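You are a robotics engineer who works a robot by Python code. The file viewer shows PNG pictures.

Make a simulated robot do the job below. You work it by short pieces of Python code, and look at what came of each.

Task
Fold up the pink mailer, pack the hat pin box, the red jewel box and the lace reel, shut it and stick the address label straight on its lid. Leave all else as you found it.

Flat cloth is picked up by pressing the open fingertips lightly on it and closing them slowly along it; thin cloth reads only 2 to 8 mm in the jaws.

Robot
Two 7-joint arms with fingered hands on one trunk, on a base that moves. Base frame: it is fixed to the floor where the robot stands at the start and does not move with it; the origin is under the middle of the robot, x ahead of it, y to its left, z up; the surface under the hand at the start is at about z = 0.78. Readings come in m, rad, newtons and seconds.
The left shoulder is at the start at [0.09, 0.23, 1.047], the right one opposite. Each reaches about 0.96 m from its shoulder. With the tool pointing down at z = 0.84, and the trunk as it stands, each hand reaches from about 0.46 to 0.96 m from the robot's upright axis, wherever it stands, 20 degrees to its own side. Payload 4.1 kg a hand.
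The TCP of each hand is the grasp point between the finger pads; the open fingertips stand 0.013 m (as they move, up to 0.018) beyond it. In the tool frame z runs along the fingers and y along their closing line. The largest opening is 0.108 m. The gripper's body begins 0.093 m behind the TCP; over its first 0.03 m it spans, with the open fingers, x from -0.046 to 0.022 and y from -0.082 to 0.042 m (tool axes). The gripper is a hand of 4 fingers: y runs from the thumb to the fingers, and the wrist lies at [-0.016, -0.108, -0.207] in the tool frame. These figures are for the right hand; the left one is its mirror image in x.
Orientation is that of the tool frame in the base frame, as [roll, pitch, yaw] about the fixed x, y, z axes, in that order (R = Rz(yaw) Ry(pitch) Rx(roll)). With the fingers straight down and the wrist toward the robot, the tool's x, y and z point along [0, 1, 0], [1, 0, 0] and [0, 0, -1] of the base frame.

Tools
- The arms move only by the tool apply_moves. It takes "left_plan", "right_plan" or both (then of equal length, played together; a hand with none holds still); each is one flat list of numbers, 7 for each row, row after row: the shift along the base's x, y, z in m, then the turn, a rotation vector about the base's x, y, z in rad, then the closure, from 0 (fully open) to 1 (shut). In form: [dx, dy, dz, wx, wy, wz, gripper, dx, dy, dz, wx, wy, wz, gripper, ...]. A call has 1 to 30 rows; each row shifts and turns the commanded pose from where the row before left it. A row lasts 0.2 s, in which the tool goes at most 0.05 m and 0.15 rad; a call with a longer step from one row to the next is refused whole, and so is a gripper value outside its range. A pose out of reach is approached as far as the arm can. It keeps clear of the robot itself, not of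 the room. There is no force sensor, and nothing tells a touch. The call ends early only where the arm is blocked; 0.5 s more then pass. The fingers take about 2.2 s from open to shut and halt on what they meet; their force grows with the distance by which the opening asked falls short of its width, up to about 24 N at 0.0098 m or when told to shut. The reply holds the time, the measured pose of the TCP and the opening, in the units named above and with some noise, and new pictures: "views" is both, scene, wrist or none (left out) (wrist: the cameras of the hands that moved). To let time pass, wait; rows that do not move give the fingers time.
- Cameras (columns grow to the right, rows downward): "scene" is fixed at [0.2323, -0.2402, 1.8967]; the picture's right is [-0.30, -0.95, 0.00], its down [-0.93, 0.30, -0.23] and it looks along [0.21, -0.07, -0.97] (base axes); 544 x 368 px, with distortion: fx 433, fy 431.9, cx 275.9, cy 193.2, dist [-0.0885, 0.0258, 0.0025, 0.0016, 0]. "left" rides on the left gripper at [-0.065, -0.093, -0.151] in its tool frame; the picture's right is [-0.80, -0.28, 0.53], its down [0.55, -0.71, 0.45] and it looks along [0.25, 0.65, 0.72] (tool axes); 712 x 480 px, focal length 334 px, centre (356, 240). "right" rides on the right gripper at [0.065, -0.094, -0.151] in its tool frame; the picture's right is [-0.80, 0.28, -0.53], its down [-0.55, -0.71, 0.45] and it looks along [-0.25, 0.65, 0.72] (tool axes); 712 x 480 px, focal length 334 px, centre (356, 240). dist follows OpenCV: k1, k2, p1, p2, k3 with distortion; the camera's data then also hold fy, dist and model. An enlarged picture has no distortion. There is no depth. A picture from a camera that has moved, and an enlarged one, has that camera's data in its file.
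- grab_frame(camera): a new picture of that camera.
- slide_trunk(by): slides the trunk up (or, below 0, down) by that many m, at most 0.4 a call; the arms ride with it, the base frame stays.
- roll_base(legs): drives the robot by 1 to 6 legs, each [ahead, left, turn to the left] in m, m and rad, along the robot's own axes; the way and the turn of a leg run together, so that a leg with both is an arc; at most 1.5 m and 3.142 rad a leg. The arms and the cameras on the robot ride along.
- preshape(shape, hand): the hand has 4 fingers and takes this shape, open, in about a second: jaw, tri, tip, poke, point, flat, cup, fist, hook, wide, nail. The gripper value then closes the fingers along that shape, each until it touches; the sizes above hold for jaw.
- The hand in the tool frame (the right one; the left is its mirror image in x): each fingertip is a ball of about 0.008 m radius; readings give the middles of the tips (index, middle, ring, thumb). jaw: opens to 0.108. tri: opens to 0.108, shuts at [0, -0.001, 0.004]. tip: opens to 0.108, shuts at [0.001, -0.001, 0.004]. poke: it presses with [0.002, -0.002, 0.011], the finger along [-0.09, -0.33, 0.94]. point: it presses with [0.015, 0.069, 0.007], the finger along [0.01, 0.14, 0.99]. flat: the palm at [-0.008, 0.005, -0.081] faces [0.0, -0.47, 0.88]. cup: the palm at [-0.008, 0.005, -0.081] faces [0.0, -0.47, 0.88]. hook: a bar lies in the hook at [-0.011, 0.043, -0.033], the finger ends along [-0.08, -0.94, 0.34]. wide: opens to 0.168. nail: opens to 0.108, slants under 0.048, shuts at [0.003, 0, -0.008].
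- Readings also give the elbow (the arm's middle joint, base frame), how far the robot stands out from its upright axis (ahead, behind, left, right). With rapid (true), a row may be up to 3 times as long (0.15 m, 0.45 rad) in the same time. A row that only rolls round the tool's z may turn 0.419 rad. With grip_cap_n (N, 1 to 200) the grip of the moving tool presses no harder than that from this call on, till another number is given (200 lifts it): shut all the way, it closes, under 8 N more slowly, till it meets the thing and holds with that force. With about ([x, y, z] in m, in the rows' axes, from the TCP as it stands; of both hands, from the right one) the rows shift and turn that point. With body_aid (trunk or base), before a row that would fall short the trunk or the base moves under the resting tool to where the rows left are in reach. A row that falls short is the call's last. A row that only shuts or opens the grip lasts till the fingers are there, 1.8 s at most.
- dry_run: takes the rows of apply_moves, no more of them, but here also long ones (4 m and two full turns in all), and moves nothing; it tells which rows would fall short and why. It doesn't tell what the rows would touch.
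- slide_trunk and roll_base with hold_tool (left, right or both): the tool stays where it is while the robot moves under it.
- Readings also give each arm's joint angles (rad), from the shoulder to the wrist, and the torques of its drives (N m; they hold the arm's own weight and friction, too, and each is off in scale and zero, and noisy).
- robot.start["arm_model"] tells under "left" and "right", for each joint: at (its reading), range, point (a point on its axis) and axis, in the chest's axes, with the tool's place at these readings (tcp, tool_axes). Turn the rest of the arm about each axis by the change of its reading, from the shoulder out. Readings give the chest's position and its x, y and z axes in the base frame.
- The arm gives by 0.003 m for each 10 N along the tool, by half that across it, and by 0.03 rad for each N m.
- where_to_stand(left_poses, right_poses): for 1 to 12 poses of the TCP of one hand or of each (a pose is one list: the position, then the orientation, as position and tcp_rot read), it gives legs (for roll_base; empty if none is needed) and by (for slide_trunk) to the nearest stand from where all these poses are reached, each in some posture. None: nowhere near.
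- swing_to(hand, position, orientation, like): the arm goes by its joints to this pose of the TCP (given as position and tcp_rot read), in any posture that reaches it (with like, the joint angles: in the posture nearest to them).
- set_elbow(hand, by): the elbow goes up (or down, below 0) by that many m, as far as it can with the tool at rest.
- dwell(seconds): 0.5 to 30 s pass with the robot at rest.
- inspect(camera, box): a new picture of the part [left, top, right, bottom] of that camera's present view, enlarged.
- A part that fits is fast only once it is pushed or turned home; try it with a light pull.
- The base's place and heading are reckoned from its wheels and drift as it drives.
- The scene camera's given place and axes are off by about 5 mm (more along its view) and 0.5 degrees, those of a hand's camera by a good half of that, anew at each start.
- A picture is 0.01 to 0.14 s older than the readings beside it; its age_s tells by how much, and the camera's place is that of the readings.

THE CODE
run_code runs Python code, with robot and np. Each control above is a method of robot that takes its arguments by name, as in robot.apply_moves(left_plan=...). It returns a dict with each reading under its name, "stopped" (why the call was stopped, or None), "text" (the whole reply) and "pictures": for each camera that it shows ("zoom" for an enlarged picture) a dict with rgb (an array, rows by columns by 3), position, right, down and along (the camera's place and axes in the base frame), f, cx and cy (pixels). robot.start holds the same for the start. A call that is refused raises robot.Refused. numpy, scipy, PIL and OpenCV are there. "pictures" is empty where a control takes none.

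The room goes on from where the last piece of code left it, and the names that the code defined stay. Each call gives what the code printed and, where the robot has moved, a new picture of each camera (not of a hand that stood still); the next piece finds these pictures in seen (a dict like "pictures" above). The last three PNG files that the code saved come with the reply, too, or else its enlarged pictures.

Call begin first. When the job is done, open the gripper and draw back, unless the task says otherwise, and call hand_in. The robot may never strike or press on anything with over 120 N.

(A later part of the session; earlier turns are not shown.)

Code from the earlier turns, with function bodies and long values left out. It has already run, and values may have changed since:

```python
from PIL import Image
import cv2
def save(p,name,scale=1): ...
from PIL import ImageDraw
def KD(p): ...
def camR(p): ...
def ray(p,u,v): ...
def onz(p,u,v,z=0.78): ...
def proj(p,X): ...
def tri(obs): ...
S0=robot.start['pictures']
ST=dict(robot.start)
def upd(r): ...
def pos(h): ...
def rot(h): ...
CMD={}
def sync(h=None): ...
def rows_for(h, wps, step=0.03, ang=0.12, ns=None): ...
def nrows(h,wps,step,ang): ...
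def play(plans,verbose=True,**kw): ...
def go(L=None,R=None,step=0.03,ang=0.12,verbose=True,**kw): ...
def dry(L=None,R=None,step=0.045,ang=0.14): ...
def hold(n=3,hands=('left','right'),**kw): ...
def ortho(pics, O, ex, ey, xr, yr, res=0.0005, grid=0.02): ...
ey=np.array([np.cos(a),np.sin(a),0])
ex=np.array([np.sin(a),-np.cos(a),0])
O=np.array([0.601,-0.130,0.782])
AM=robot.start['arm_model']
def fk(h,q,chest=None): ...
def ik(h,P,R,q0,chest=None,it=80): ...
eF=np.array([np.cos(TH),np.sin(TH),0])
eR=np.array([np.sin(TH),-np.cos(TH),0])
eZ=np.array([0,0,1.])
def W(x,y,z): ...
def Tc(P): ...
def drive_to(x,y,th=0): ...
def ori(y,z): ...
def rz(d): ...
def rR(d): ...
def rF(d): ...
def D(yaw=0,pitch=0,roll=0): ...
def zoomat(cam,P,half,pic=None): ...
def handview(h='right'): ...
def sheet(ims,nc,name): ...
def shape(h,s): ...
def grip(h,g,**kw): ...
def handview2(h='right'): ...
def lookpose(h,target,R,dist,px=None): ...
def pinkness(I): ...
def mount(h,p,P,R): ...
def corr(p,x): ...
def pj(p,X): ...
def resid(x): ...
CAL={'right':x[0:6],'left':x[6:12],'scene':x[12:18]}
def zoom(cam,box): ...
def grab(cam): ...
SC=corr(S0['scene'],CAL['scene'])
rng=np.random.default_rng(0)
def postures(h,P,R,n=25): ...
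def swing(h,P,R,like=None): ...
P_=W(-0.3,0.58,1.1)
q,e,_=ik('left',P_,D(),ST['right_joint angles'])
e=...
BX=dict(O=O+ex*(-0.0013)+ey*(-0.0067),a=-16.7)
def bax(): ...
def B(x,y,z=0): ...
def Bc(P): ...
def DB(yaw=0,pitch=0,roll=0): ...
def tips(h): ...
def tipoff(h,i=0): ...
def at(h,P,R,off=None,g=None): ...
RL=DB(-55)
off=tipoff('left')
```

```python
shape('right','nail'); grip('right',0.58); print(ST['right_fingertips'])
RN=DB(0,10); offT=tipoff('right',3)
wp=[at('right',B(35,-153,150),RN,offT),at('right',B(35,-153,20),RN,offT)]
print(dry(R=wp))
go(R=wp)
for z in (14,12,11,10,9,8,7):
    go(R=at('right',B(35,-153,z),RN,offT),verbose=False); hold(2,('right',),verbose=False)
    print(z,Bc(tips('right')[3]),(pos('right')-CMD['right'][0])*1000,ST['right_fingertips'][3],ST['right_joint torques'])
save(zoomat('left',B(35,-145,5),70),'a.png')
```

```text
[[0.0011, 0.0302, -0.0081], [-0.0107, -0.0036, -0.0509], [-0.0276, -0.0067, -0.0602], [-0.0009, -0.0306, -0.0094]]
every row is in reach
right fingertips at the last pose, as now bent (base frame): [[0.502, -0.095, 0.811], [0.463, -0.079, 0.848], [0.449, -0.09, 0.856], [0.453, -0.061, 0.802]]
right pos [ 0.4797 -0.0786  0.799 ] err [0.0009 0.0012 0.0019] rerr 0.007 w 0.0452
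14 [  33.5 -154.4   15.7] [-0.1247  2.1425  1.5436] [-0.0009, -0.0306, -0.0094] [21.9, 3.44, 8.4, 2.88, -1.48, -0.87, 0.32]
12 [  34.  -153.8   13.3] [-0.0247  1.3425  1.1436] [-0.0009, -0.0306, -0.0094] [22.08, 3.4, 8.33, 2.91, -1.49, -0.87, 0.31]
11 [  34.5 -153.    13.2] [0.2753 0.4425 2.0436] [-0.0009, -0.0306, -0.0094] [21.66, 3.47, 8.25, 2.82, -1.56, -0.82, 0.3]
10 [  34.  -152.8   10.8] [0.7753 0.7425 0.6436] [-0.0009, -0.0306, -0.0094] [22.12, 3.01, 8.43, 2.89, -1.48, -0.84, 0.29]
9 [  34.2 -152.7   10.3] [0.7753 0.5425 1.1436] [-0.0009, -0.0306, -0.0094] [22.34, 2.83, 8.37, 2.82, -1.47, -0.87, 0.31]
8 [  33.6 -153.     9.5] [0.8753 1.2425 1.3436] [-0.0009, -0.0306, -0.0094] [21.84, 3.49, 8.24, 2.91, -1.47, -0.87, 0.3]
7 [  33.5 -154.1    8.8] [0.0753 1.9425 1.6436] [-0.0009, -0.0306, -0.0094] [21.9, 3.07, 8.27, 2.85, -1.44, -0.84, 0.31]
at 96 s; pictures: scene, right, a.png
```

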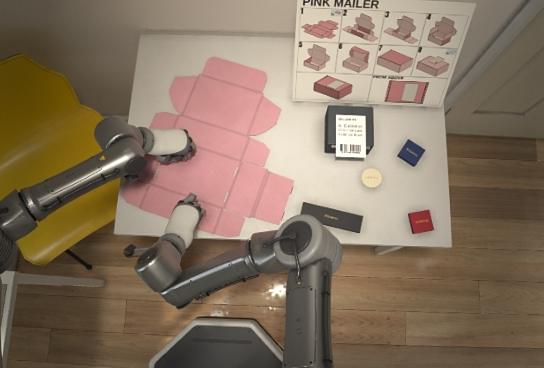

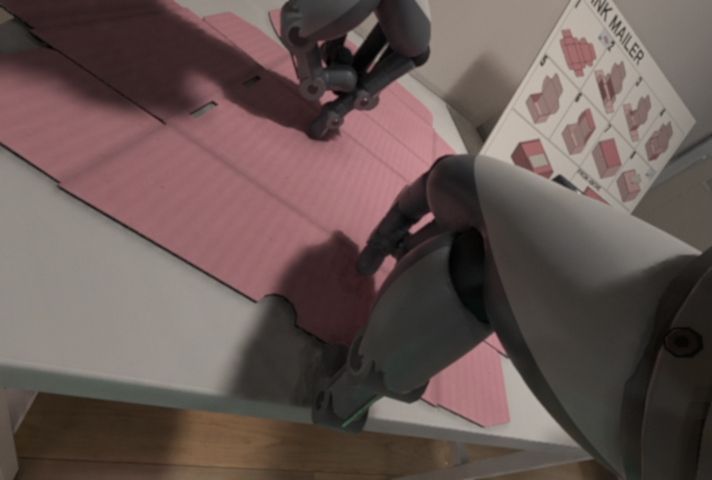

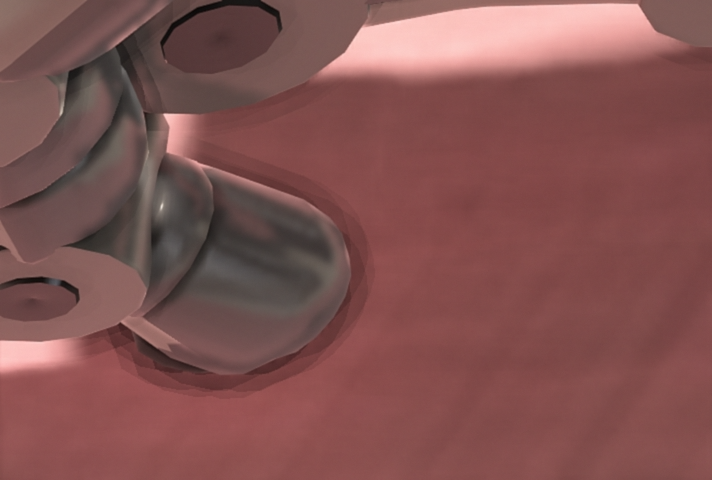

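```python
def rep(h,i=0,tag=''): print(tag,Bc(tips(h)[i]),np.round((pos(h)-CMD[h][0])*1000,1),ST[h+'_fingertips'][i],ST[h+'_joint torques'])
for z in (6,5,4):
    go(R=at('right',B(35,-153,z),RN,offT),verbose=False); hold(2,('right',),verbose=False); rep('right',3,z)
save(zoomat('right',tips('right')[3],90),'a.png')
```

```text
6 [  33.3 -153.6    7.6] [1.7 1.3 1.4] [-0.0012, -0.0318, -0.0095] [21.65, 2.64, 7.84, 3.08, -1.32, -0.6, 0.32]
5 [  33.  -154.2    8.8] [1.4 1.9 3.6] [-0.0012, -0.0318, -0.0095] [19.84, 3.15, 6.69, 3.15, -0.89, -0.73, 0.25]
4 [  32.9 -153.9    8.7] [0.9 2.3 4.8] [-0.0011, -0.0309, -0.0091] [19.51, 3.37, 6.56, 2.38, -0.73, -0.43, 0.19]
at 100 s; pictures: scene, a.png
```

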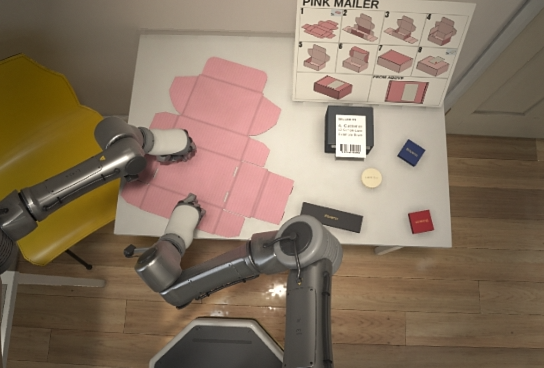

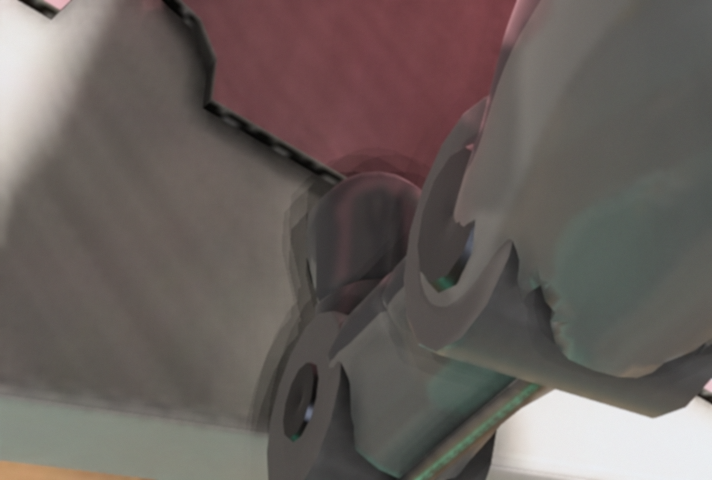

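```python
ims=[]
for y in (-149,-146,-143,-140,-137,-134):
    go(R=at('right',B(35,y,5),RN,offT),verbose=False); hold(1,('right',),verbose=False); rep('right',3,y)
    ims.append(Image.fromarray(zoom('right',[200,260,440,440])['rgb']).resize((480,324)))
sheet(ims,3,'a.png')
```

```text
-149 [  33.6 -153.2    9. ] [-0.   3.   4.5] [-0.0017, -0.0331, -0.0089] [20.19, 4.03, 6.54, 1.82, -0.82, -0.78, 0.24]
-146 [  33.9 -148.5    7.3] [0.2 2.4 3.7] [-0.0016, -0.0321, -0.0078] [20.33, 4.42, 6.46, 0.85, -0.99, -0.84, 0.29]
-143 [  34.8 -148.8    8.6] [-1.8  3.2  4.1] [-0.002, -0.0332, -0.0089] [22.06, 5.79, 7.18, 0.28, -1.37, -1.34, 0.32]
-140 [  36.7 -144.2    7.6] [-2.8  2.2  4.4] [-0.0025, -0.0316, -0.0074] [22.5, 5.74, 7.43, -0.65, -1.72, -1.39, 0.4]
-137 [  33.1 -141.2    7.2] [-1.4  4.3  2.8] [-0.0015, -0.0313, -0.0085] [23.01, 5.53, 8.03, -0.65, -1.9, -1.24, 0.44]
-134 [  32.7 -137.6    6.9] [-0.7  4.3  2.5] [-0.0015, -0.0313, -0.0085] [23.01, 6.08, 7.76, -0.45, -1.65, -1.08, 0.41]
at 106 s; pictures: scene, right, a.png
```

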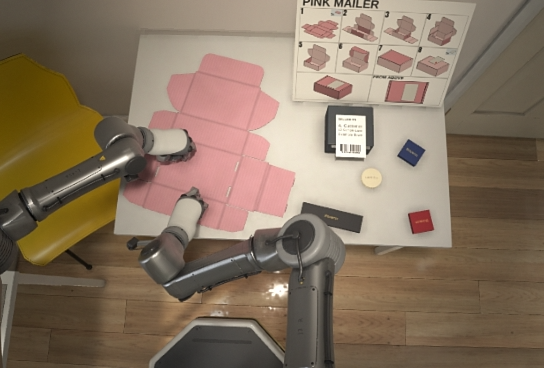

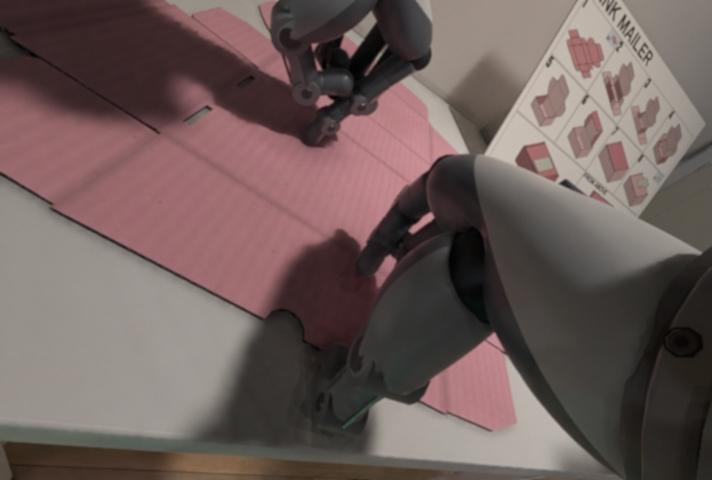

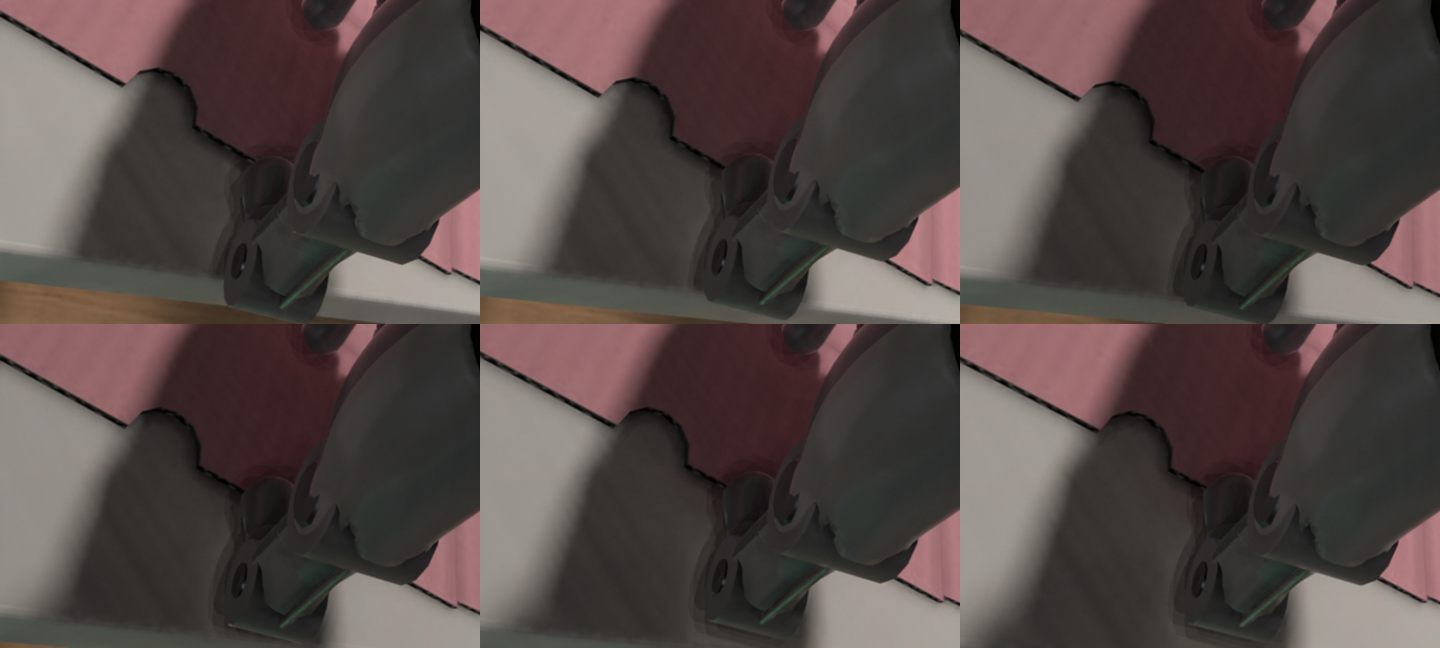

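```python
ims=[]
for y,z in ((-133,7),(-132,9),(-131,11),(-130,14),(-129,18),(-128,24)):
    go(R=at('right',B(35,y,z),RN,offT),verbose=False); hold(1,('right',),verbose=False); rep('right',3,y)
    ims.append(Image.fromarray(zoom('right',[200,260,440,440])['rgb']).resize((480,324)))
sheet(ims,3,'a.png')
```

```text
-133 [  35.9 -135.4    9.4] [-1.2  1.5  2.2] [-0.0022, -0.0312, -0.0093] [23.6, 5.18, 8.47, 0.12, -1.91, -1.42, 0.41]
-132 [  35.6 -134.1   10.2] [-0.8  1.6  1. ] [-0.0022, -0.0312, -0.0093] [24.38, 5.31, 8.99, 0.41, -2.14, -1.43, 0.43]
-131 [  35.2 -134.2   11.1] [-1.4  2.6  0. ] [-0.0022, -0.0312, -0.0093] [24.59, 5.37, 9.42, 0.52, -2.24, -1.36, 0.45]
-130 [  35.4 -132.3   15.6] [-1.   1.9  1.1] [-0.0021, -0.031, -0.0097] [24.93, 6.01, 9.41, 0.64, -2.04, -1.41, 0.4]
-129 [  35.6 -131.8   19.3] [-1.5  2.   0.9] [-0.0021, -0.031, -0.0096] [24.96, 5.56, 9.58, 0.42, -2.36, -1.46, 0.48]
-128 [  34.7 -127.9   26.8] [0.6 0.6 2.8] [-0.0013, -0.0307, -0.0092] [22.68, 3.73, 8.63, 2.48, -1.48, -0.85, 0.33]
at 112 s; pictures: scene, right, a.png
```

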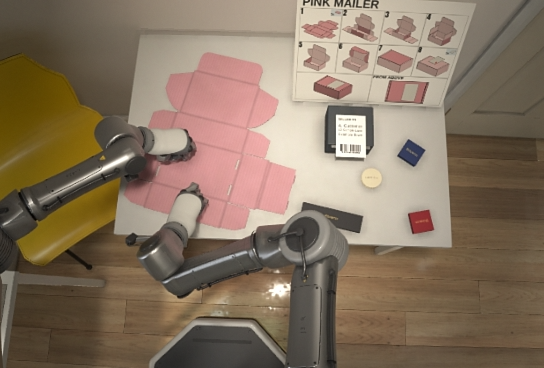

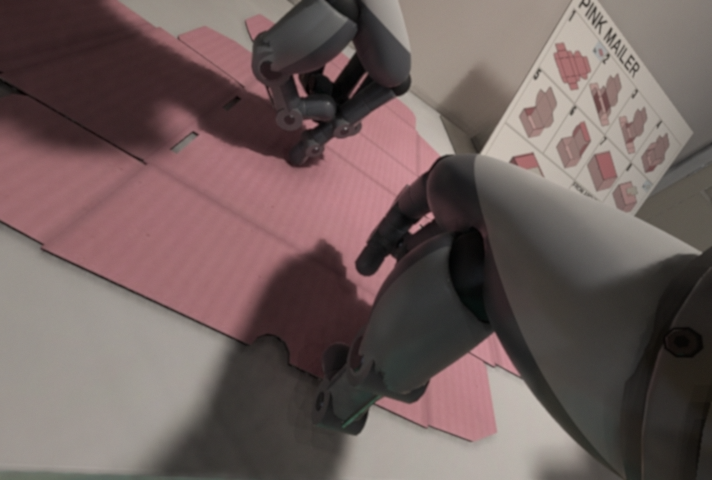

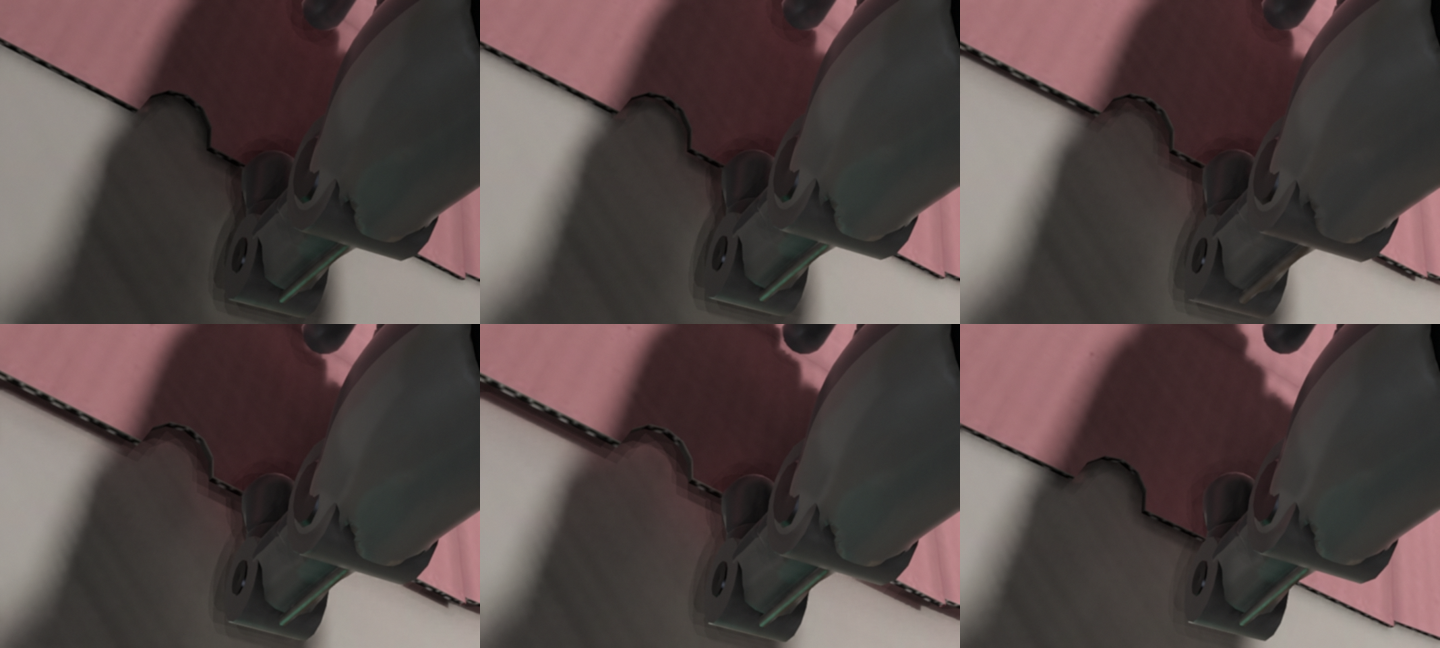

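```python
go(L=(CMD['left'][0]+eZ*0.1,None),R=(CMD['right'][0]+eZ*0.1,None))
shape('right','poke')
go(L=(W(-0.35,0.55,1.0),D(-30)),R=(W(0.28,0.5,1.0),D(30)),step=0.045)
ANG=dict(F=0,B=0,eFL=0,eFR=0,eBL=0,eBR=0,lid=0,dL=0,dR=0,tuck=0,sL=0,sR=0,pL=0,pR=0,iL=0,iR=0)
def mailer(A=None):
    # panels: name -> (origin, along-hinge axis, outward axis, inner normal, polygon (h,s)) in box mm
    A={**ANG,**(A or {})}; Pn={}
    def child(name,o,h,out,n,a,poly):
        c,s=np.cos(np.radians(a)),np.sin(np.radians(a)); Pn[name]=(np.array(o,float),np.array(h,float),c*np.array(out)+s*np.array(n),c*np.array(n)-s*np.array(out),np.array(poly,float)); return Pn[name][:4]
    X,Y,Z=np.eye(3); z0=Z*1.2
    child('base',z0-Y*69.5,X,Y,Z,0,[(-107.5,0),(107.5,0),(107.5,139),(-107.5,139)])
    ear=[(2,0),(2,60),(6,65),(54,65),(68,40),(70,0)]
    for nm,sg in (('F',-1),('B',1)):
        poly=[(-104.5,0),(104.5,0),(104.5,72)]+([(11,72),(7,63),(-7,63),(-11,72)] if nm=='F' else [])+[(-104.5,72)]
        o,h,u,n=child(nm,z0+Y*69.5*sg,X,Y*sg,Z,A[nm],poly)
        for sn,sx in (('L',-1),('R',1)): child('e'+nm+sn,o+X*104.5*sx,u,X*sx,n,A['e'+nm+sn],ear)
    o,h,u,n=child('lid',o+u*72,X,u,n,A['lid'],[(-97,0),(97,0),(97,135),(-97,135)])
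    for sn,sx in (('L',-1),('R',1)): child('d'+sn,o+X*97*sx,u,X*sx,n,A['d'+sn],[(2,0),(8,20),(27,42),(59,64),(105,64),(127,0)])
    child('tuck',o+u*135,X,u,n,A['tuck'],[(-92,0),(92,0),(92,44),(86,60),(70,66),(-70,66),(-86,60),(-92,44)])
    for sn,sx in (('L',-1),('R',1)):
        o,h,u,n=child('s'+sn,z0+X*107.5*sx,Y,X*sx,Z,A['s'+sn],[(-70,0),(70,0),(70,74),(-70,74)])
        o,h,u,n=child('p'+sn,o+u*74,Y,u,n,A['p'+sn],[(-66,0),(66,0),(66,6),(-66,6)])
        child('i'+sn,o+u*6,Y,u,n,A['i'+sn],[(-66,0),(66,0),(63,71),(48,71),(47,74),(25,74),(24,71),(-24,71),(-25,74),(-47,74),(-48,71),(-63,71)])
    for k,(sx,sy) in enumerate(((1,1),(1,-1),(-1,1),(-1,-1))): child('slot%d'%k,z0,X,Y,Z,0,[(sx*99.5,sy*22),(sx*103.5,sy*22),(sx*103.5,sy*50.5),(sx*99.5,sy*50.5)])
    return Pn
def pp(name,h,s,d=0,A=None):
    o,a,u,n,_=mailer(A)[name]; return o+a*h+u*s+n*d
def Bv(V):
    a,b=bax(); V=np.atleast_2d(V); return BX['O']+(V[:,:1]*a+V[:,1:2]*b+V[:,2:]*eZ)/1000
def overlay(p,A=None,scale=1,only=None):
    I=Image.fromarray(p['rgb']); I=I.resize((int(I.width*scale),int(I.height*scale)),Image.LANCZOS); d=ImageDraw.Draw(I)
    for nm,(o,a,u,n,poly) in mailer(A).items():
        if only and nm not in only: continue
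        V=Bv(o+poly[:,:1]*a+poly[:,1:]*u)
        if (((V-p['position'])@p['along'])<0.02).any(): continue
        uv=(proj(p,V)+0.5)*scale-0.5; d.line([tuple(q) for q in uv]+[tuple(uv[0])],fill=(0,255,255),width=1)
    return I
def edgepts(names,A=None,sp=4):
    Pn=mailer(A); out=[]
    for nm in names:
        o,a,u,n,poly=Pn[nm]
        for i in range(len(poly)):
            p,q=poly[i],poly[(i+1)%len(poly)]; L=np.linalg.norm(q-p)
            for t in np.arange(sp/2,L,sp):
                w=p+(q-p)*t/L; out.append(o+a*w[0]+u*w[1])
    return np.array(out)
def fitflat(p,A=None,names=None,keys=(),pose=True):
    # fit pose (and crease angles in keys) so that the model's silhouette matches the pink area
    im=pinkness(p['rgb']); rgb=p['rgb'].astype(int); m=((im>0.11)&(rgb[...,2]>0.75*rgb[...,1])).astype('f4')
    O0=BX['O'].copy(); a0=BX['a']; A=dict({**ANG,**(A or {})}); H,Wd=m.shape
    def render(x):
        BX['O']=O0+W(x[0],x[1],0)/1000; BX['a']=a0+x[2]/3; A2={**A,**{k:A[k]+v for k,v in zip(keys,x[3:])}}
        M=np.zeros((H,Wd),np.uint8)
        for nm,(o,a,u,n,poly) in mailer(A2).items():
            if nm.startswith('slot'): continue
            cv2.fillPoly(M,[np.round(proj(p,Bv(o+poly[:,:1]*a+poly[:,1:]*u))*16).astype('i4')],255,cv2.LINE_AA,4)
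        return M/255.,A2
    from scipy.optimize import minimize
    f=lambda x: np.abs(render(x if pose else np.r_[0,0,0,x[3:]])[0]-m).sum()
    n=3+len(keys); x=np.zeros(n)
    for sz in (10,2): x=minimize(f,x,method='Nelder-Mead',options=dict(initial_simplex=np.r_[[x],x+np.eye(n)*sz],xatol=0.05,fatol=1,maxfev=150*n)).x
    _,A2=render(x if pose else np.r_[0,0,0,x[3:]]); print('box at',Tc(BX['O']),round(BX['a'],2),{k:round(A2[k],1) for k in keys}); return A2
z=zoom('scene',[70,40,330,250]); fitflat(z); overlay(z,scale=2).save('a.png')
for uv in ((114.5,234),(300,242),(450,246.5),(140,35),(127,130)): print(Tc(onz(SC,*uv,0.781)))
```

```text
left pos [ 0.6388 -0.1054  0.8894] err [ 0.0001 -0.0007 -0.0004] rerr 0.003 w 0.0002
right pos [ 0.4992 -0.0947  0.9018] err [0.0003 0.0001 0.0007] rerr 0.007 w 0.0449
left pos [0.6372 0.1401 0.9994] err [ 0.0007 -0.0007 -0.0006] rerr 0.004 w 0.0002
right pos [ 0.3735 -0.4322  1.0022] err [-0.0006  0.0019  0.0022] rerr 0.004 w 0.0
box at [-0.0834  0.6174  0.781 ] -13.11 {}
[-0.288   0.4282  0.781 ]
[0.1991 0.4263 0.781 ]
[0.5904 0.4278 0.781 ]
[-0.2897  1.0227  0.781 ]
[-0.289   0.7197  0.781 ]
at 119 s; pictures: scene, right, left, a.png
```

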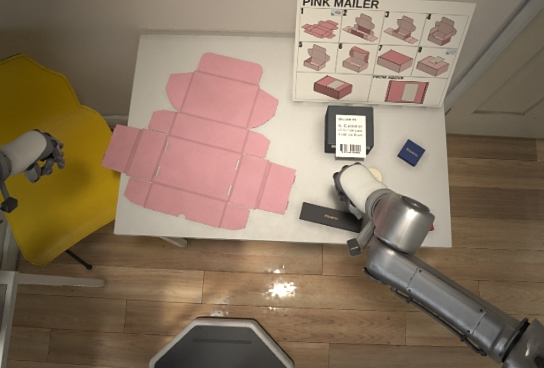

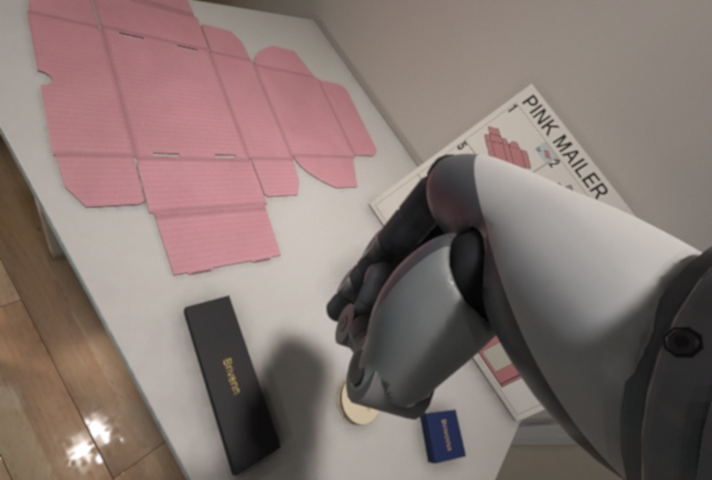

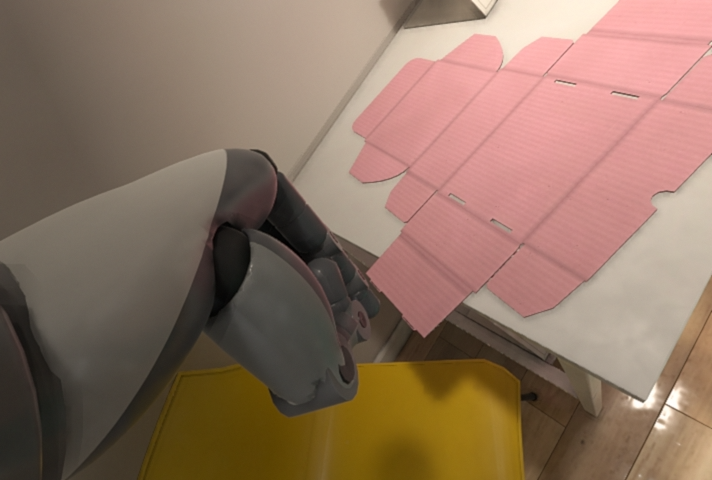

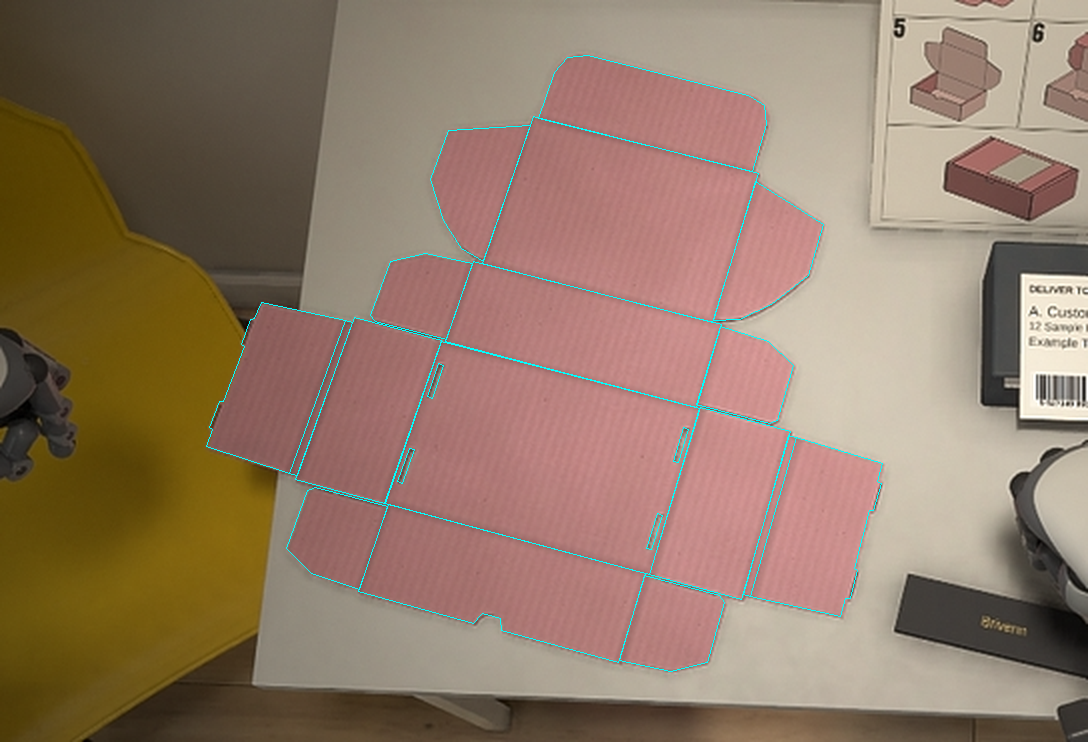

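```python
PK={'left':np.array([-0.0023,0.0005,0.0038]),'right':np.array([0.002,0.0005,0.0038])}
print(ST['right_fingertips'][0])
RL,RR=D(-45),D(45)
def two(pl,pr,zl,zr,RL_=None,RR_=None): return at('left',B(*pl,zl),RL_ or RL,PK['left']),at('right',B(*pr,zr),RR_ or RR,PK['right'])
def slide_to(x,y,a,pl=(-65,20),pr=(65,20),n=8,zl=7,zr=6):
    O0=BX['O'].copy(); a0=BX['a']; O1=W(x,y,0.781); Ls=[];Rs=[]
    for t in np.linspace(0,1,n+1)[1:]:
        BX['O']=O0+(O1-O0)*t; BX['a']=a0+(a-a0)*t; l,r=two(pl,pr,zl,zr); Ls.append(l); Rs.append(r)
    go(L=Ls,R=Rs,step=0.012)
l1,r1=two((-65,20),(65,20),100,100); l2,r2=two((-65,20),(65,20),20,20)
print(dry(L=[l1,l2],R=[r1,r2]))
go(L=[l1,l2],R=[r1,r2]); rep('left'); rep('right')
l,r=two((-65,20),(65,20),7,6); go(L=l,R=r,step=0.005); rep('left'); rep('right')
slide_to(-0.10,0.427+0.0695+0.02,0); rep('left'); rep('right')
```

```text
[0.0026, 0.0005, 0.0042]
every row is in reach
left fingertips at the last pose, as now bent (base frame): [[0.662, -0.09, 0.801], [0.671, -0.08, 0.855], [0.685, -0.069, 0.864], [0.657, -0.088, 0.849]]
right fingertips at the last pose, as now bent (base frame): [[0.59, -0.196, 0.802], [0.591, -0.21, 0.857], [0.594, -0.227, 0.865], [0.585, -0.195, 0.85]]
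left pos [ 0.6642 -0.0875  0.8046] err [ 0.0014  0.0003 -0.0002] rerr 0.003 w 0.0002
right pos [ 0.5907 -0.1992  0.8068] err [0.0004 0.001  0.002 ] rerr 0.003 w 0.0
 [-66.4  21.6  20.2] [ 1.4  0.3 -0.2] [-0.0017, 0.0008, 0.0034] [18.77, 6.98, 7.32, 0.87, -0.65, 0.6, 0.05]
 [63.6 19.3 21.6] [0.4 1.  2. ] [0.0026, 0.0005, 0.0042] [26.82, 6.14, 9.0, -0.07, -0.87, 0.27, 0.27]
left pos [ 0.6641 -0.0894  0.7949] err [ 0.0013 -0.0016  0.0031] rerr 0.006 w 0.0002
right pos [ 0.5921 -0.1996  0.7931] err [0.0018 0.0006 0.0023] rerr 0.003 w 0.0
 [-64.5  21.4  11. ] [ 1.3 -1.6  3.1] [-0.0025, 0.0, 0.0029] [15.62, 5.37, 5.32, 1.14, -0.1, 0.21, 0.0]
 [63.8 19.9  9.1] [1.8 0.6 2.3] [0.003, -0.0004, 0.003] [23.9, 5.42, 7.28, 0.32, -0.51, 0.01, 0.22]
left pos [ 0.5634 -0.0279  0.7945] err [ 0.0009 -0.0009  0.0027] rerr 0.007 w 0.0002
right pos [ 0.5176 -0.1523  0.7954] err [0.0011 0.0003 0.0046] rerr 0.007 w 0.0
 [-65.   21.3  10.4] [ 0.9 -0.9  2.7] [-0.0018, 0.0002, 0.0031] [12.03, 8.14, 5.04, 1.57, -0.07, -0.72, -0.1]
 [64.5 21.1 11.5] [1.1 0.3 4.6] [0.0017, 0.0005, 0.0029] [20.09, 5.48, 5.96, 1.78, -0.34, -0.47, 0.21]
at 128 s; pictures: scene, right, left
```

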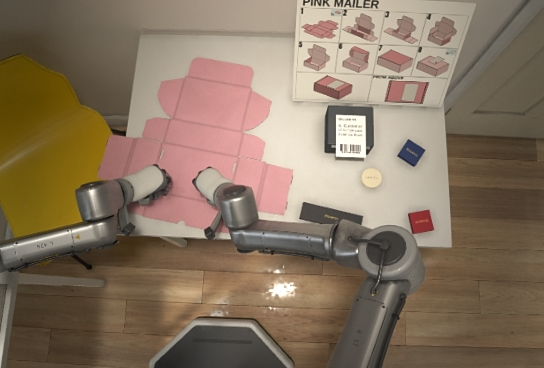

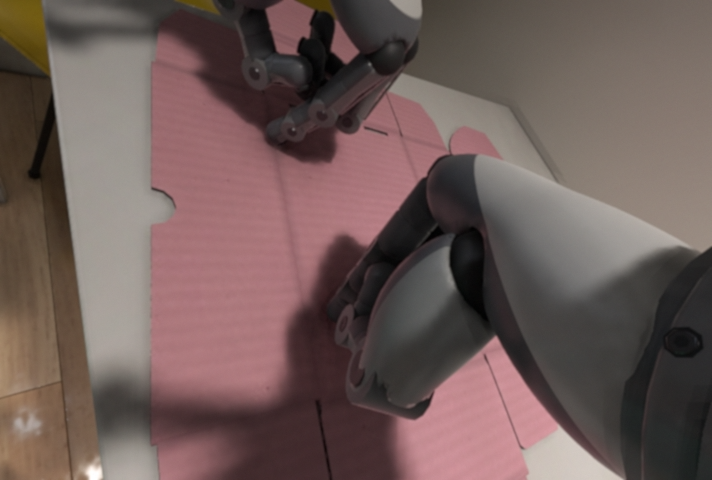

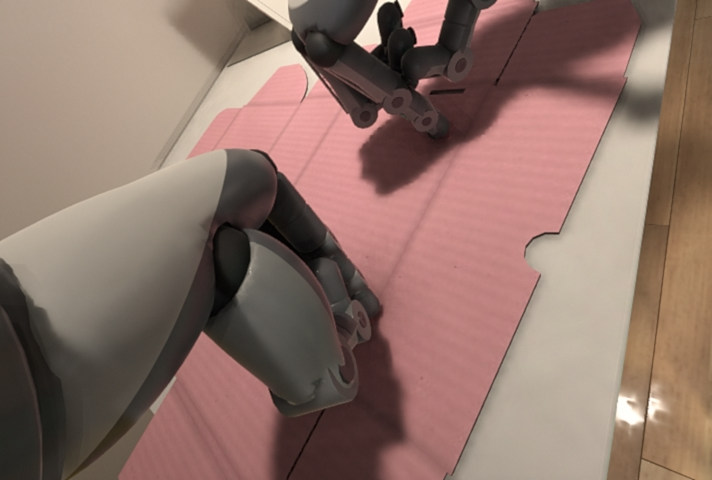

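```python
def up(dz=0.05,hands=('left','right'),**kw):
    go(**{('L' if h=='left' else 'R'):(CMD[h][0]+eZ*dz,None) for h in hands},verbose=False,**kw)
up(0.04)
go(L=(W(-0.33,0.5,0.95),D(-45,25)),R=(W(0.25,0.45,0.95),D(45,25)),step=0.045)
BX['O']=W(-0.1,0.58,0.781); BX['a']=-5
z=zoom('scene',[70,40,330,250]); fitflat(z)
RL,RR=D(-45,25),D(45,25)
l1,r1=two((-65,20),(65,20),80,80); l2,r2=two((-65,20),(65,20),20,20)
print(dry(L=[l1,l2],R=[r1,r2]))
go(L=[l1,l2],R=[r1,r2]); rep('left'); rep('right')
l,r=two((-65,20),(65,20),6,5); go(L=l,R=r,step=0.005); rep('left'); rep('right')
slide_to(-0.10,0.427+0.0695+0.02,0,zl=6,zr=5); rep('left'); rep('right')
```

```text
left pos [0.5823 0.1384 0.9485] err [-0.0004 -0.0007 -0.0015] rerr 0.004 w 0.0002
right pos [ 0.3364 -0.387   0.9503] err [-0.001   0.0018  0.0003] rerr 0.002 w 0.0
box at [-0.0913  0.5997  0.781 ] -9.0 {}
every row is in reach
left fingertips at the last pose, as now bent (base frame): [[0.644, -0.073, 0.802], [0.644, -0.043, 0.849], [0.657, -0.029, 0.855], [0.631, -0.053, 0.844]]
right fingertips at the last pose, as now bent (base frame): [[0.58, -0.184, 0.803], [0.561, -0.207, 0.85], [0.562, -0.226, 0.856], [0.557, -0.191, 0.844]]
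left pos [ 0.6464 -0.0674  0.8038] err [ 0.0015  0.0019 -0.0004] rerr 0.002 w 0.0002
right pos [ 0.5793 -0.1872  0.8059] err [-0.0004  0.0013  0.0017] rerr 0.003 w 0.0
 [-66.3  19.8  20.4] [ 1.5  1.9 -0.4] [-0.0035, 0.001, 0.0031] [15.01, 8.27, 7.04, 3.22, -0.62, 0.78, 0.14]
 [63.7 17.6 22.4] [-0.4  1.3  1.7] [0.0033, 0.0003, 0.0029] [21.78, 6.78, 9.63, 4.72, -0.85, 0.12, 0.33]
left pos [ 0.6456 -0.0686  0.7914] err [0.0007 0.0007 0.0012] rerr 0.004 w 0.0002
right pos [ 0.5793 -0.1883  0.7924] err [-0.0004  0.0002  0.0032] rerr 0.005 w 0.0
 [-64.6  20.5   6.5] [0.7 0.7 1.2] [-0.0032, 0.0011, 0.0048] [14.5, 7.49, 5.98, 2.24, -0.3, 0.41, -0.04]
 [64.8 19.8  9.3] [-0.4  0.2  3.2] [0.0019, 0.0013, 0.0029] [20.11, 5.67, 7.97, 3.66, -0.56, -0.01, 0.26]
left pos [ 0.5623 -0.0248  0.7925] err [0.0005 0.0008 0.0023] rerr 0.007 w 0.0002
right pos [ 0.5136 -0.1525  0.7923] err [-0.0015  0.0008  0.0031] rerr 0.003 w 0.0
 [-66.5  19.5   9. ] [0.5 0.8 2.3] [-0.0024, 0.0, 0.0028] [9.81, 8.53, 4.76, 3.55, -0.3, 0.1, 0.07]
 [67.  16.3  8.1] [-1.5  0.8  3.1] [0.0019, -0.0022, 0.0025] [17.6, 6.25, 6.42, 4.95, -0.5, 0.05, 0.28]
at 138 s; pictures: scene, right, left, 213_zoom.png
```

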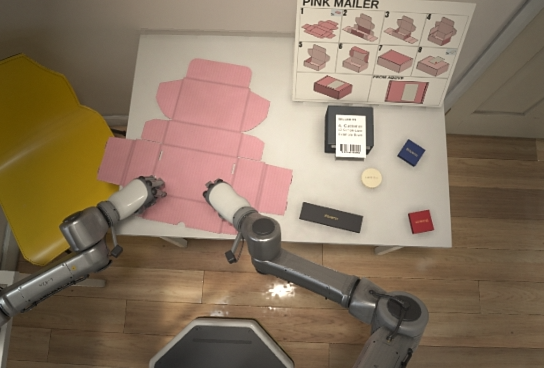

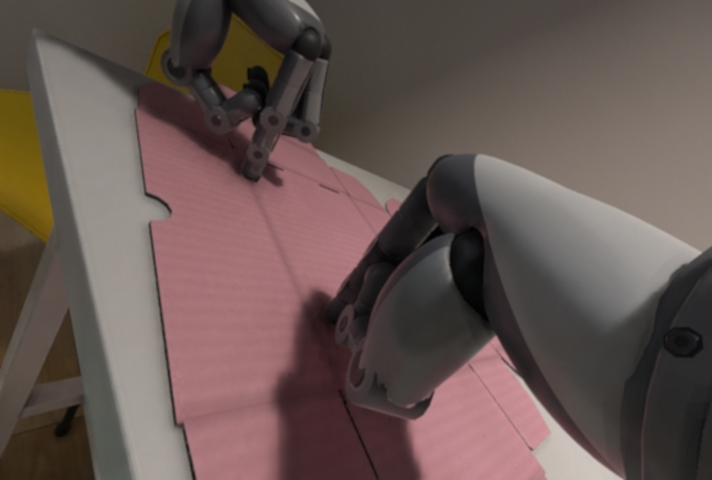

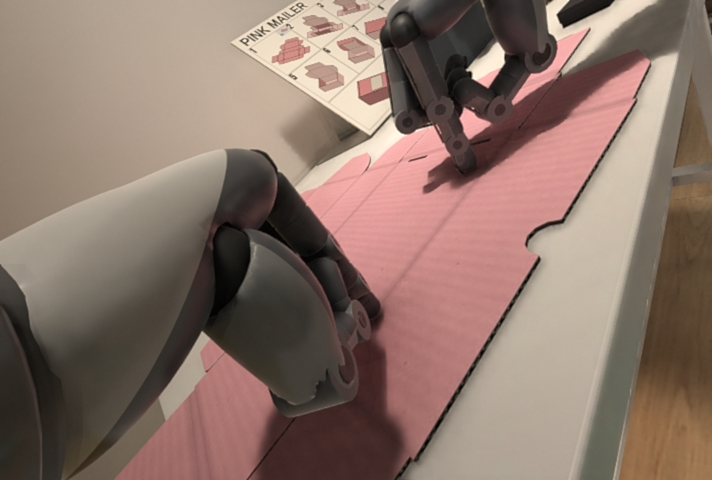

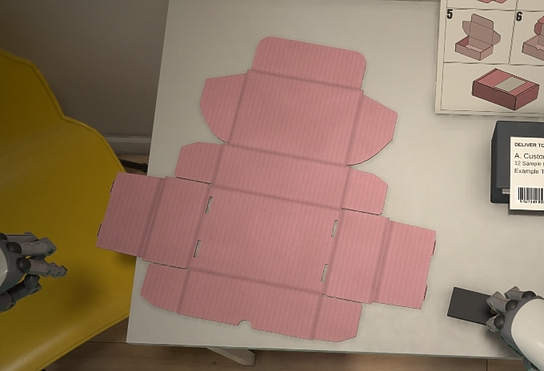

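```python
up(0.03)
BX['O']=W(-0.0913,0.5997,0.781); BX['a']=-9
z=zoom('scene',[70,40,330,250]); fitflat(z)
l2,r2=two((-65,30),(65,30),20,20); go(L=l2,R=r2); rep('left'); rep('right')
l,r=two((-65,30),(65,30),-1,-2); go(L=l,R=r,step=0.005); rep('left'); rep('right')
slide_to(-0.095,0.565,-5,(-65,30),(65,30),zl=-1,zr=-2); rep('left'); rep('right')
overlay(zoom('scene',[70,40,330,250]),scale=1.5).save('a.png')
```

```text
box at [-0.0917  0.5977  0.781 ] -8.93 {}
left pos [ 0.653  -0.0725  0.8028] err [ 0.0011  0.0006 -0.0014] rerr 0.003 w 0.0002
right pos [ 0.5871 -0.192   0.8045] err [0.0003 0.0004 0.0003] rerr 0.003 w 0.0
 [-67.8  27.2  18.9] [ 1.1  0.6 -1.4] [-0.0029, -0.0028, 0.0019] [15.76, 7.47, 6.97, 2.84, -0.52, 0.94, 0.06]
 [64.9 30.  21. ] [0.3 0.4 0.3] [0.0018, 0.0005, 0.003] [22.15, 5.83, 9.72, 4.31, -0.86, 0.27, 0.3]
left pos [ 0.653  -0.0733  0.7921] err [ 0.0011 -0.0002  0.0089] rerr 0.008 w 0.0002
right pos [ 0.586  -0.1909  0.792 ] err [-0.0008  0.0015  0.0098] rerr 0.009 w 0.0
 [-66.9  28.    7.7] [ 1.1 -0.2  8.9] [-0.0028, -0.0027, 0.0025] [8.89, 5.33, 1.52, 0.39, 0.37, -1.8, -0.26]
 [63.5 29.3  9.2] [-0.8  1.5  9.8] [0.0017, 0.0019, 0.0029] [13.52, 3.56, 1.38, 1.67, 0.2, -0.61, 0.15]
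left pos [ 0.622  -0.0582  0.7901] err [ 0.0027 -0.0033  0.0069] rerr 0.014 w 0.0002
right pos [ 0.5628 -0.1775  0.7908] err [0.0007 0.0007 0.0086] rerr 0.012 w 0.0
 [-59.   41.3   6.8] [ 2.7 -3.3  6.9] [-0.0007, 0.0084, 0.0066] [6.52, 7.39, 0.99, 0.74, 0.5, -2.03, -0.14]
 [63.  31.7  6.5] [0.7 0.7 8.6] [0.0016, 0.002, 0.0046] [11.43, 6.15, 0.52, 2.0, 0.37, -0.7, 0.14]
at 145 s; pictures: scene, right, left, a.png
```

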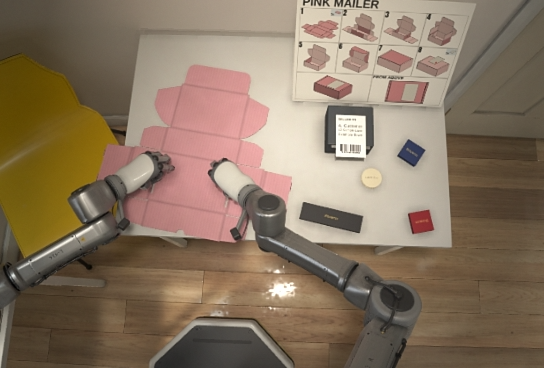

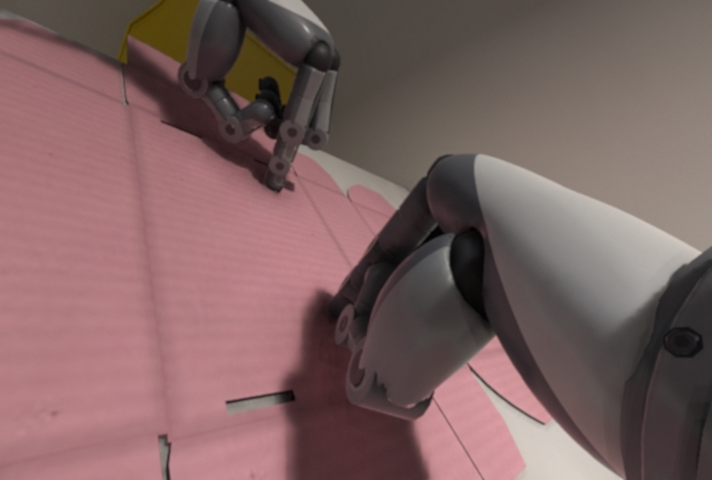

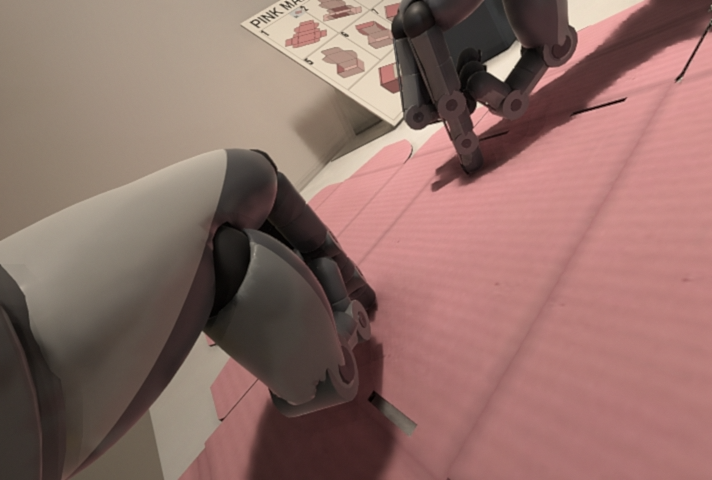

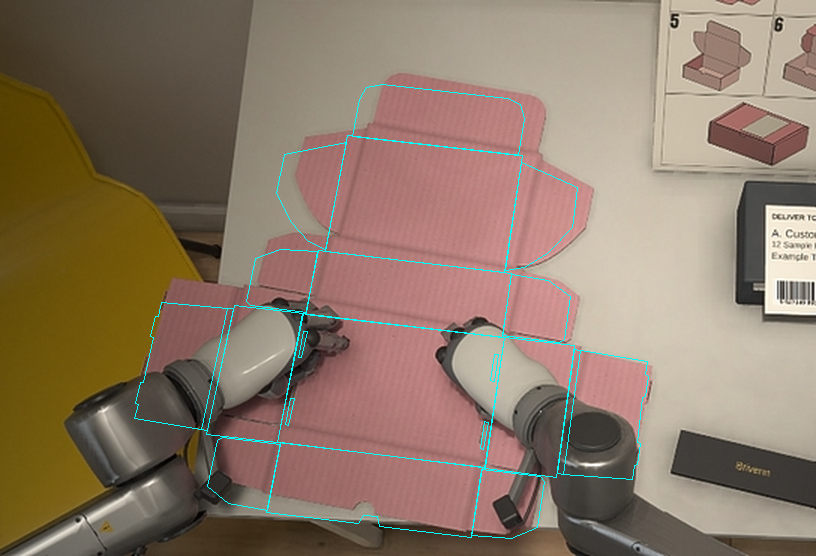

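```python
def relocate(A=None,keys=(),box=(70,40,330,260),show=True):
    z=zoom('scene',box); A2=fitflat(z,A,keys)
    if show: overlay(z,A2,scale=1.5).save('a.png')
    return A2
def shift_pressed(pl,pr,x,y,a,n=6,step=0.012):
    # move both commanded TCPs by the displacement that takes the box to (x,y,a)
    O0=BX['O'].copy(); a0=BX['a']; O1=W(x,y,0.781); L0=B(*pl); R0=B(*pr); cl=CMD['left'][0].copy(); cr=CMD['right'][0].copy(); Ls=[];Rs=[]
    for t in np.linspace(0,1,n+1)[1:]:
        BX['O']=O0+(O1-O0)*t; BX['a']=a0+(a-a0)*t; Ls.append((cl+B(*pl)-L0,None)); Rs.append((cr+B(*pr)-R0,None))
    go(L=Ls,R=Rs,step=step,verbose=False)
up(0.002)
relocate(show=False)
shift_pressed((-65,30),(65,30),-0.10,0.54,0); rep('left'); rep('right')
relocate(show=False)
shift_pressed((-65,30),(65,30),-0.10,0.5165,0); rep('left'); rep('right')
relocate()
```

```text
box at [-0.0932  0.5766  0.781 ] -8.88 {}
 [-69.9  15.1   7.5] [ 3.4 -0.5  6.5] [-0.0042, -0.0011, 0.003] [6.2, 7.87, 1.16, 1.57, 0.55, -1.58, -0.14]
 [63.8 21.2  7.8] [ 0.3 -1.   8.2] [0.0029, -0.0021, 0.003] [11.61, 2.86, 0.58, 3.89, 0.25, 0.07, 0.29]
box at [-0.0955  0.5644  0.781 ] -7.72 {}
 [-78.4 -16.3   6.7] [ 1.9 -1.   6.3] [-0.002, 0.0001, 0.0043] [4.38, 9.33, 1.03, 1.79, 0.63, -1.61, -0.09]
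 [51.5  9.3  8.4] [-0.5  0.9  7. ] [0.0015, 0.0036, 0.0037] [11.88, 5.8, 1.43, 3.17, 0.45, -0.4, 0.22]
box at [-0.1066  0.5242  0.781 ] 0.54 {}
at 149 s; pictures: scene, right, left, a.png
```

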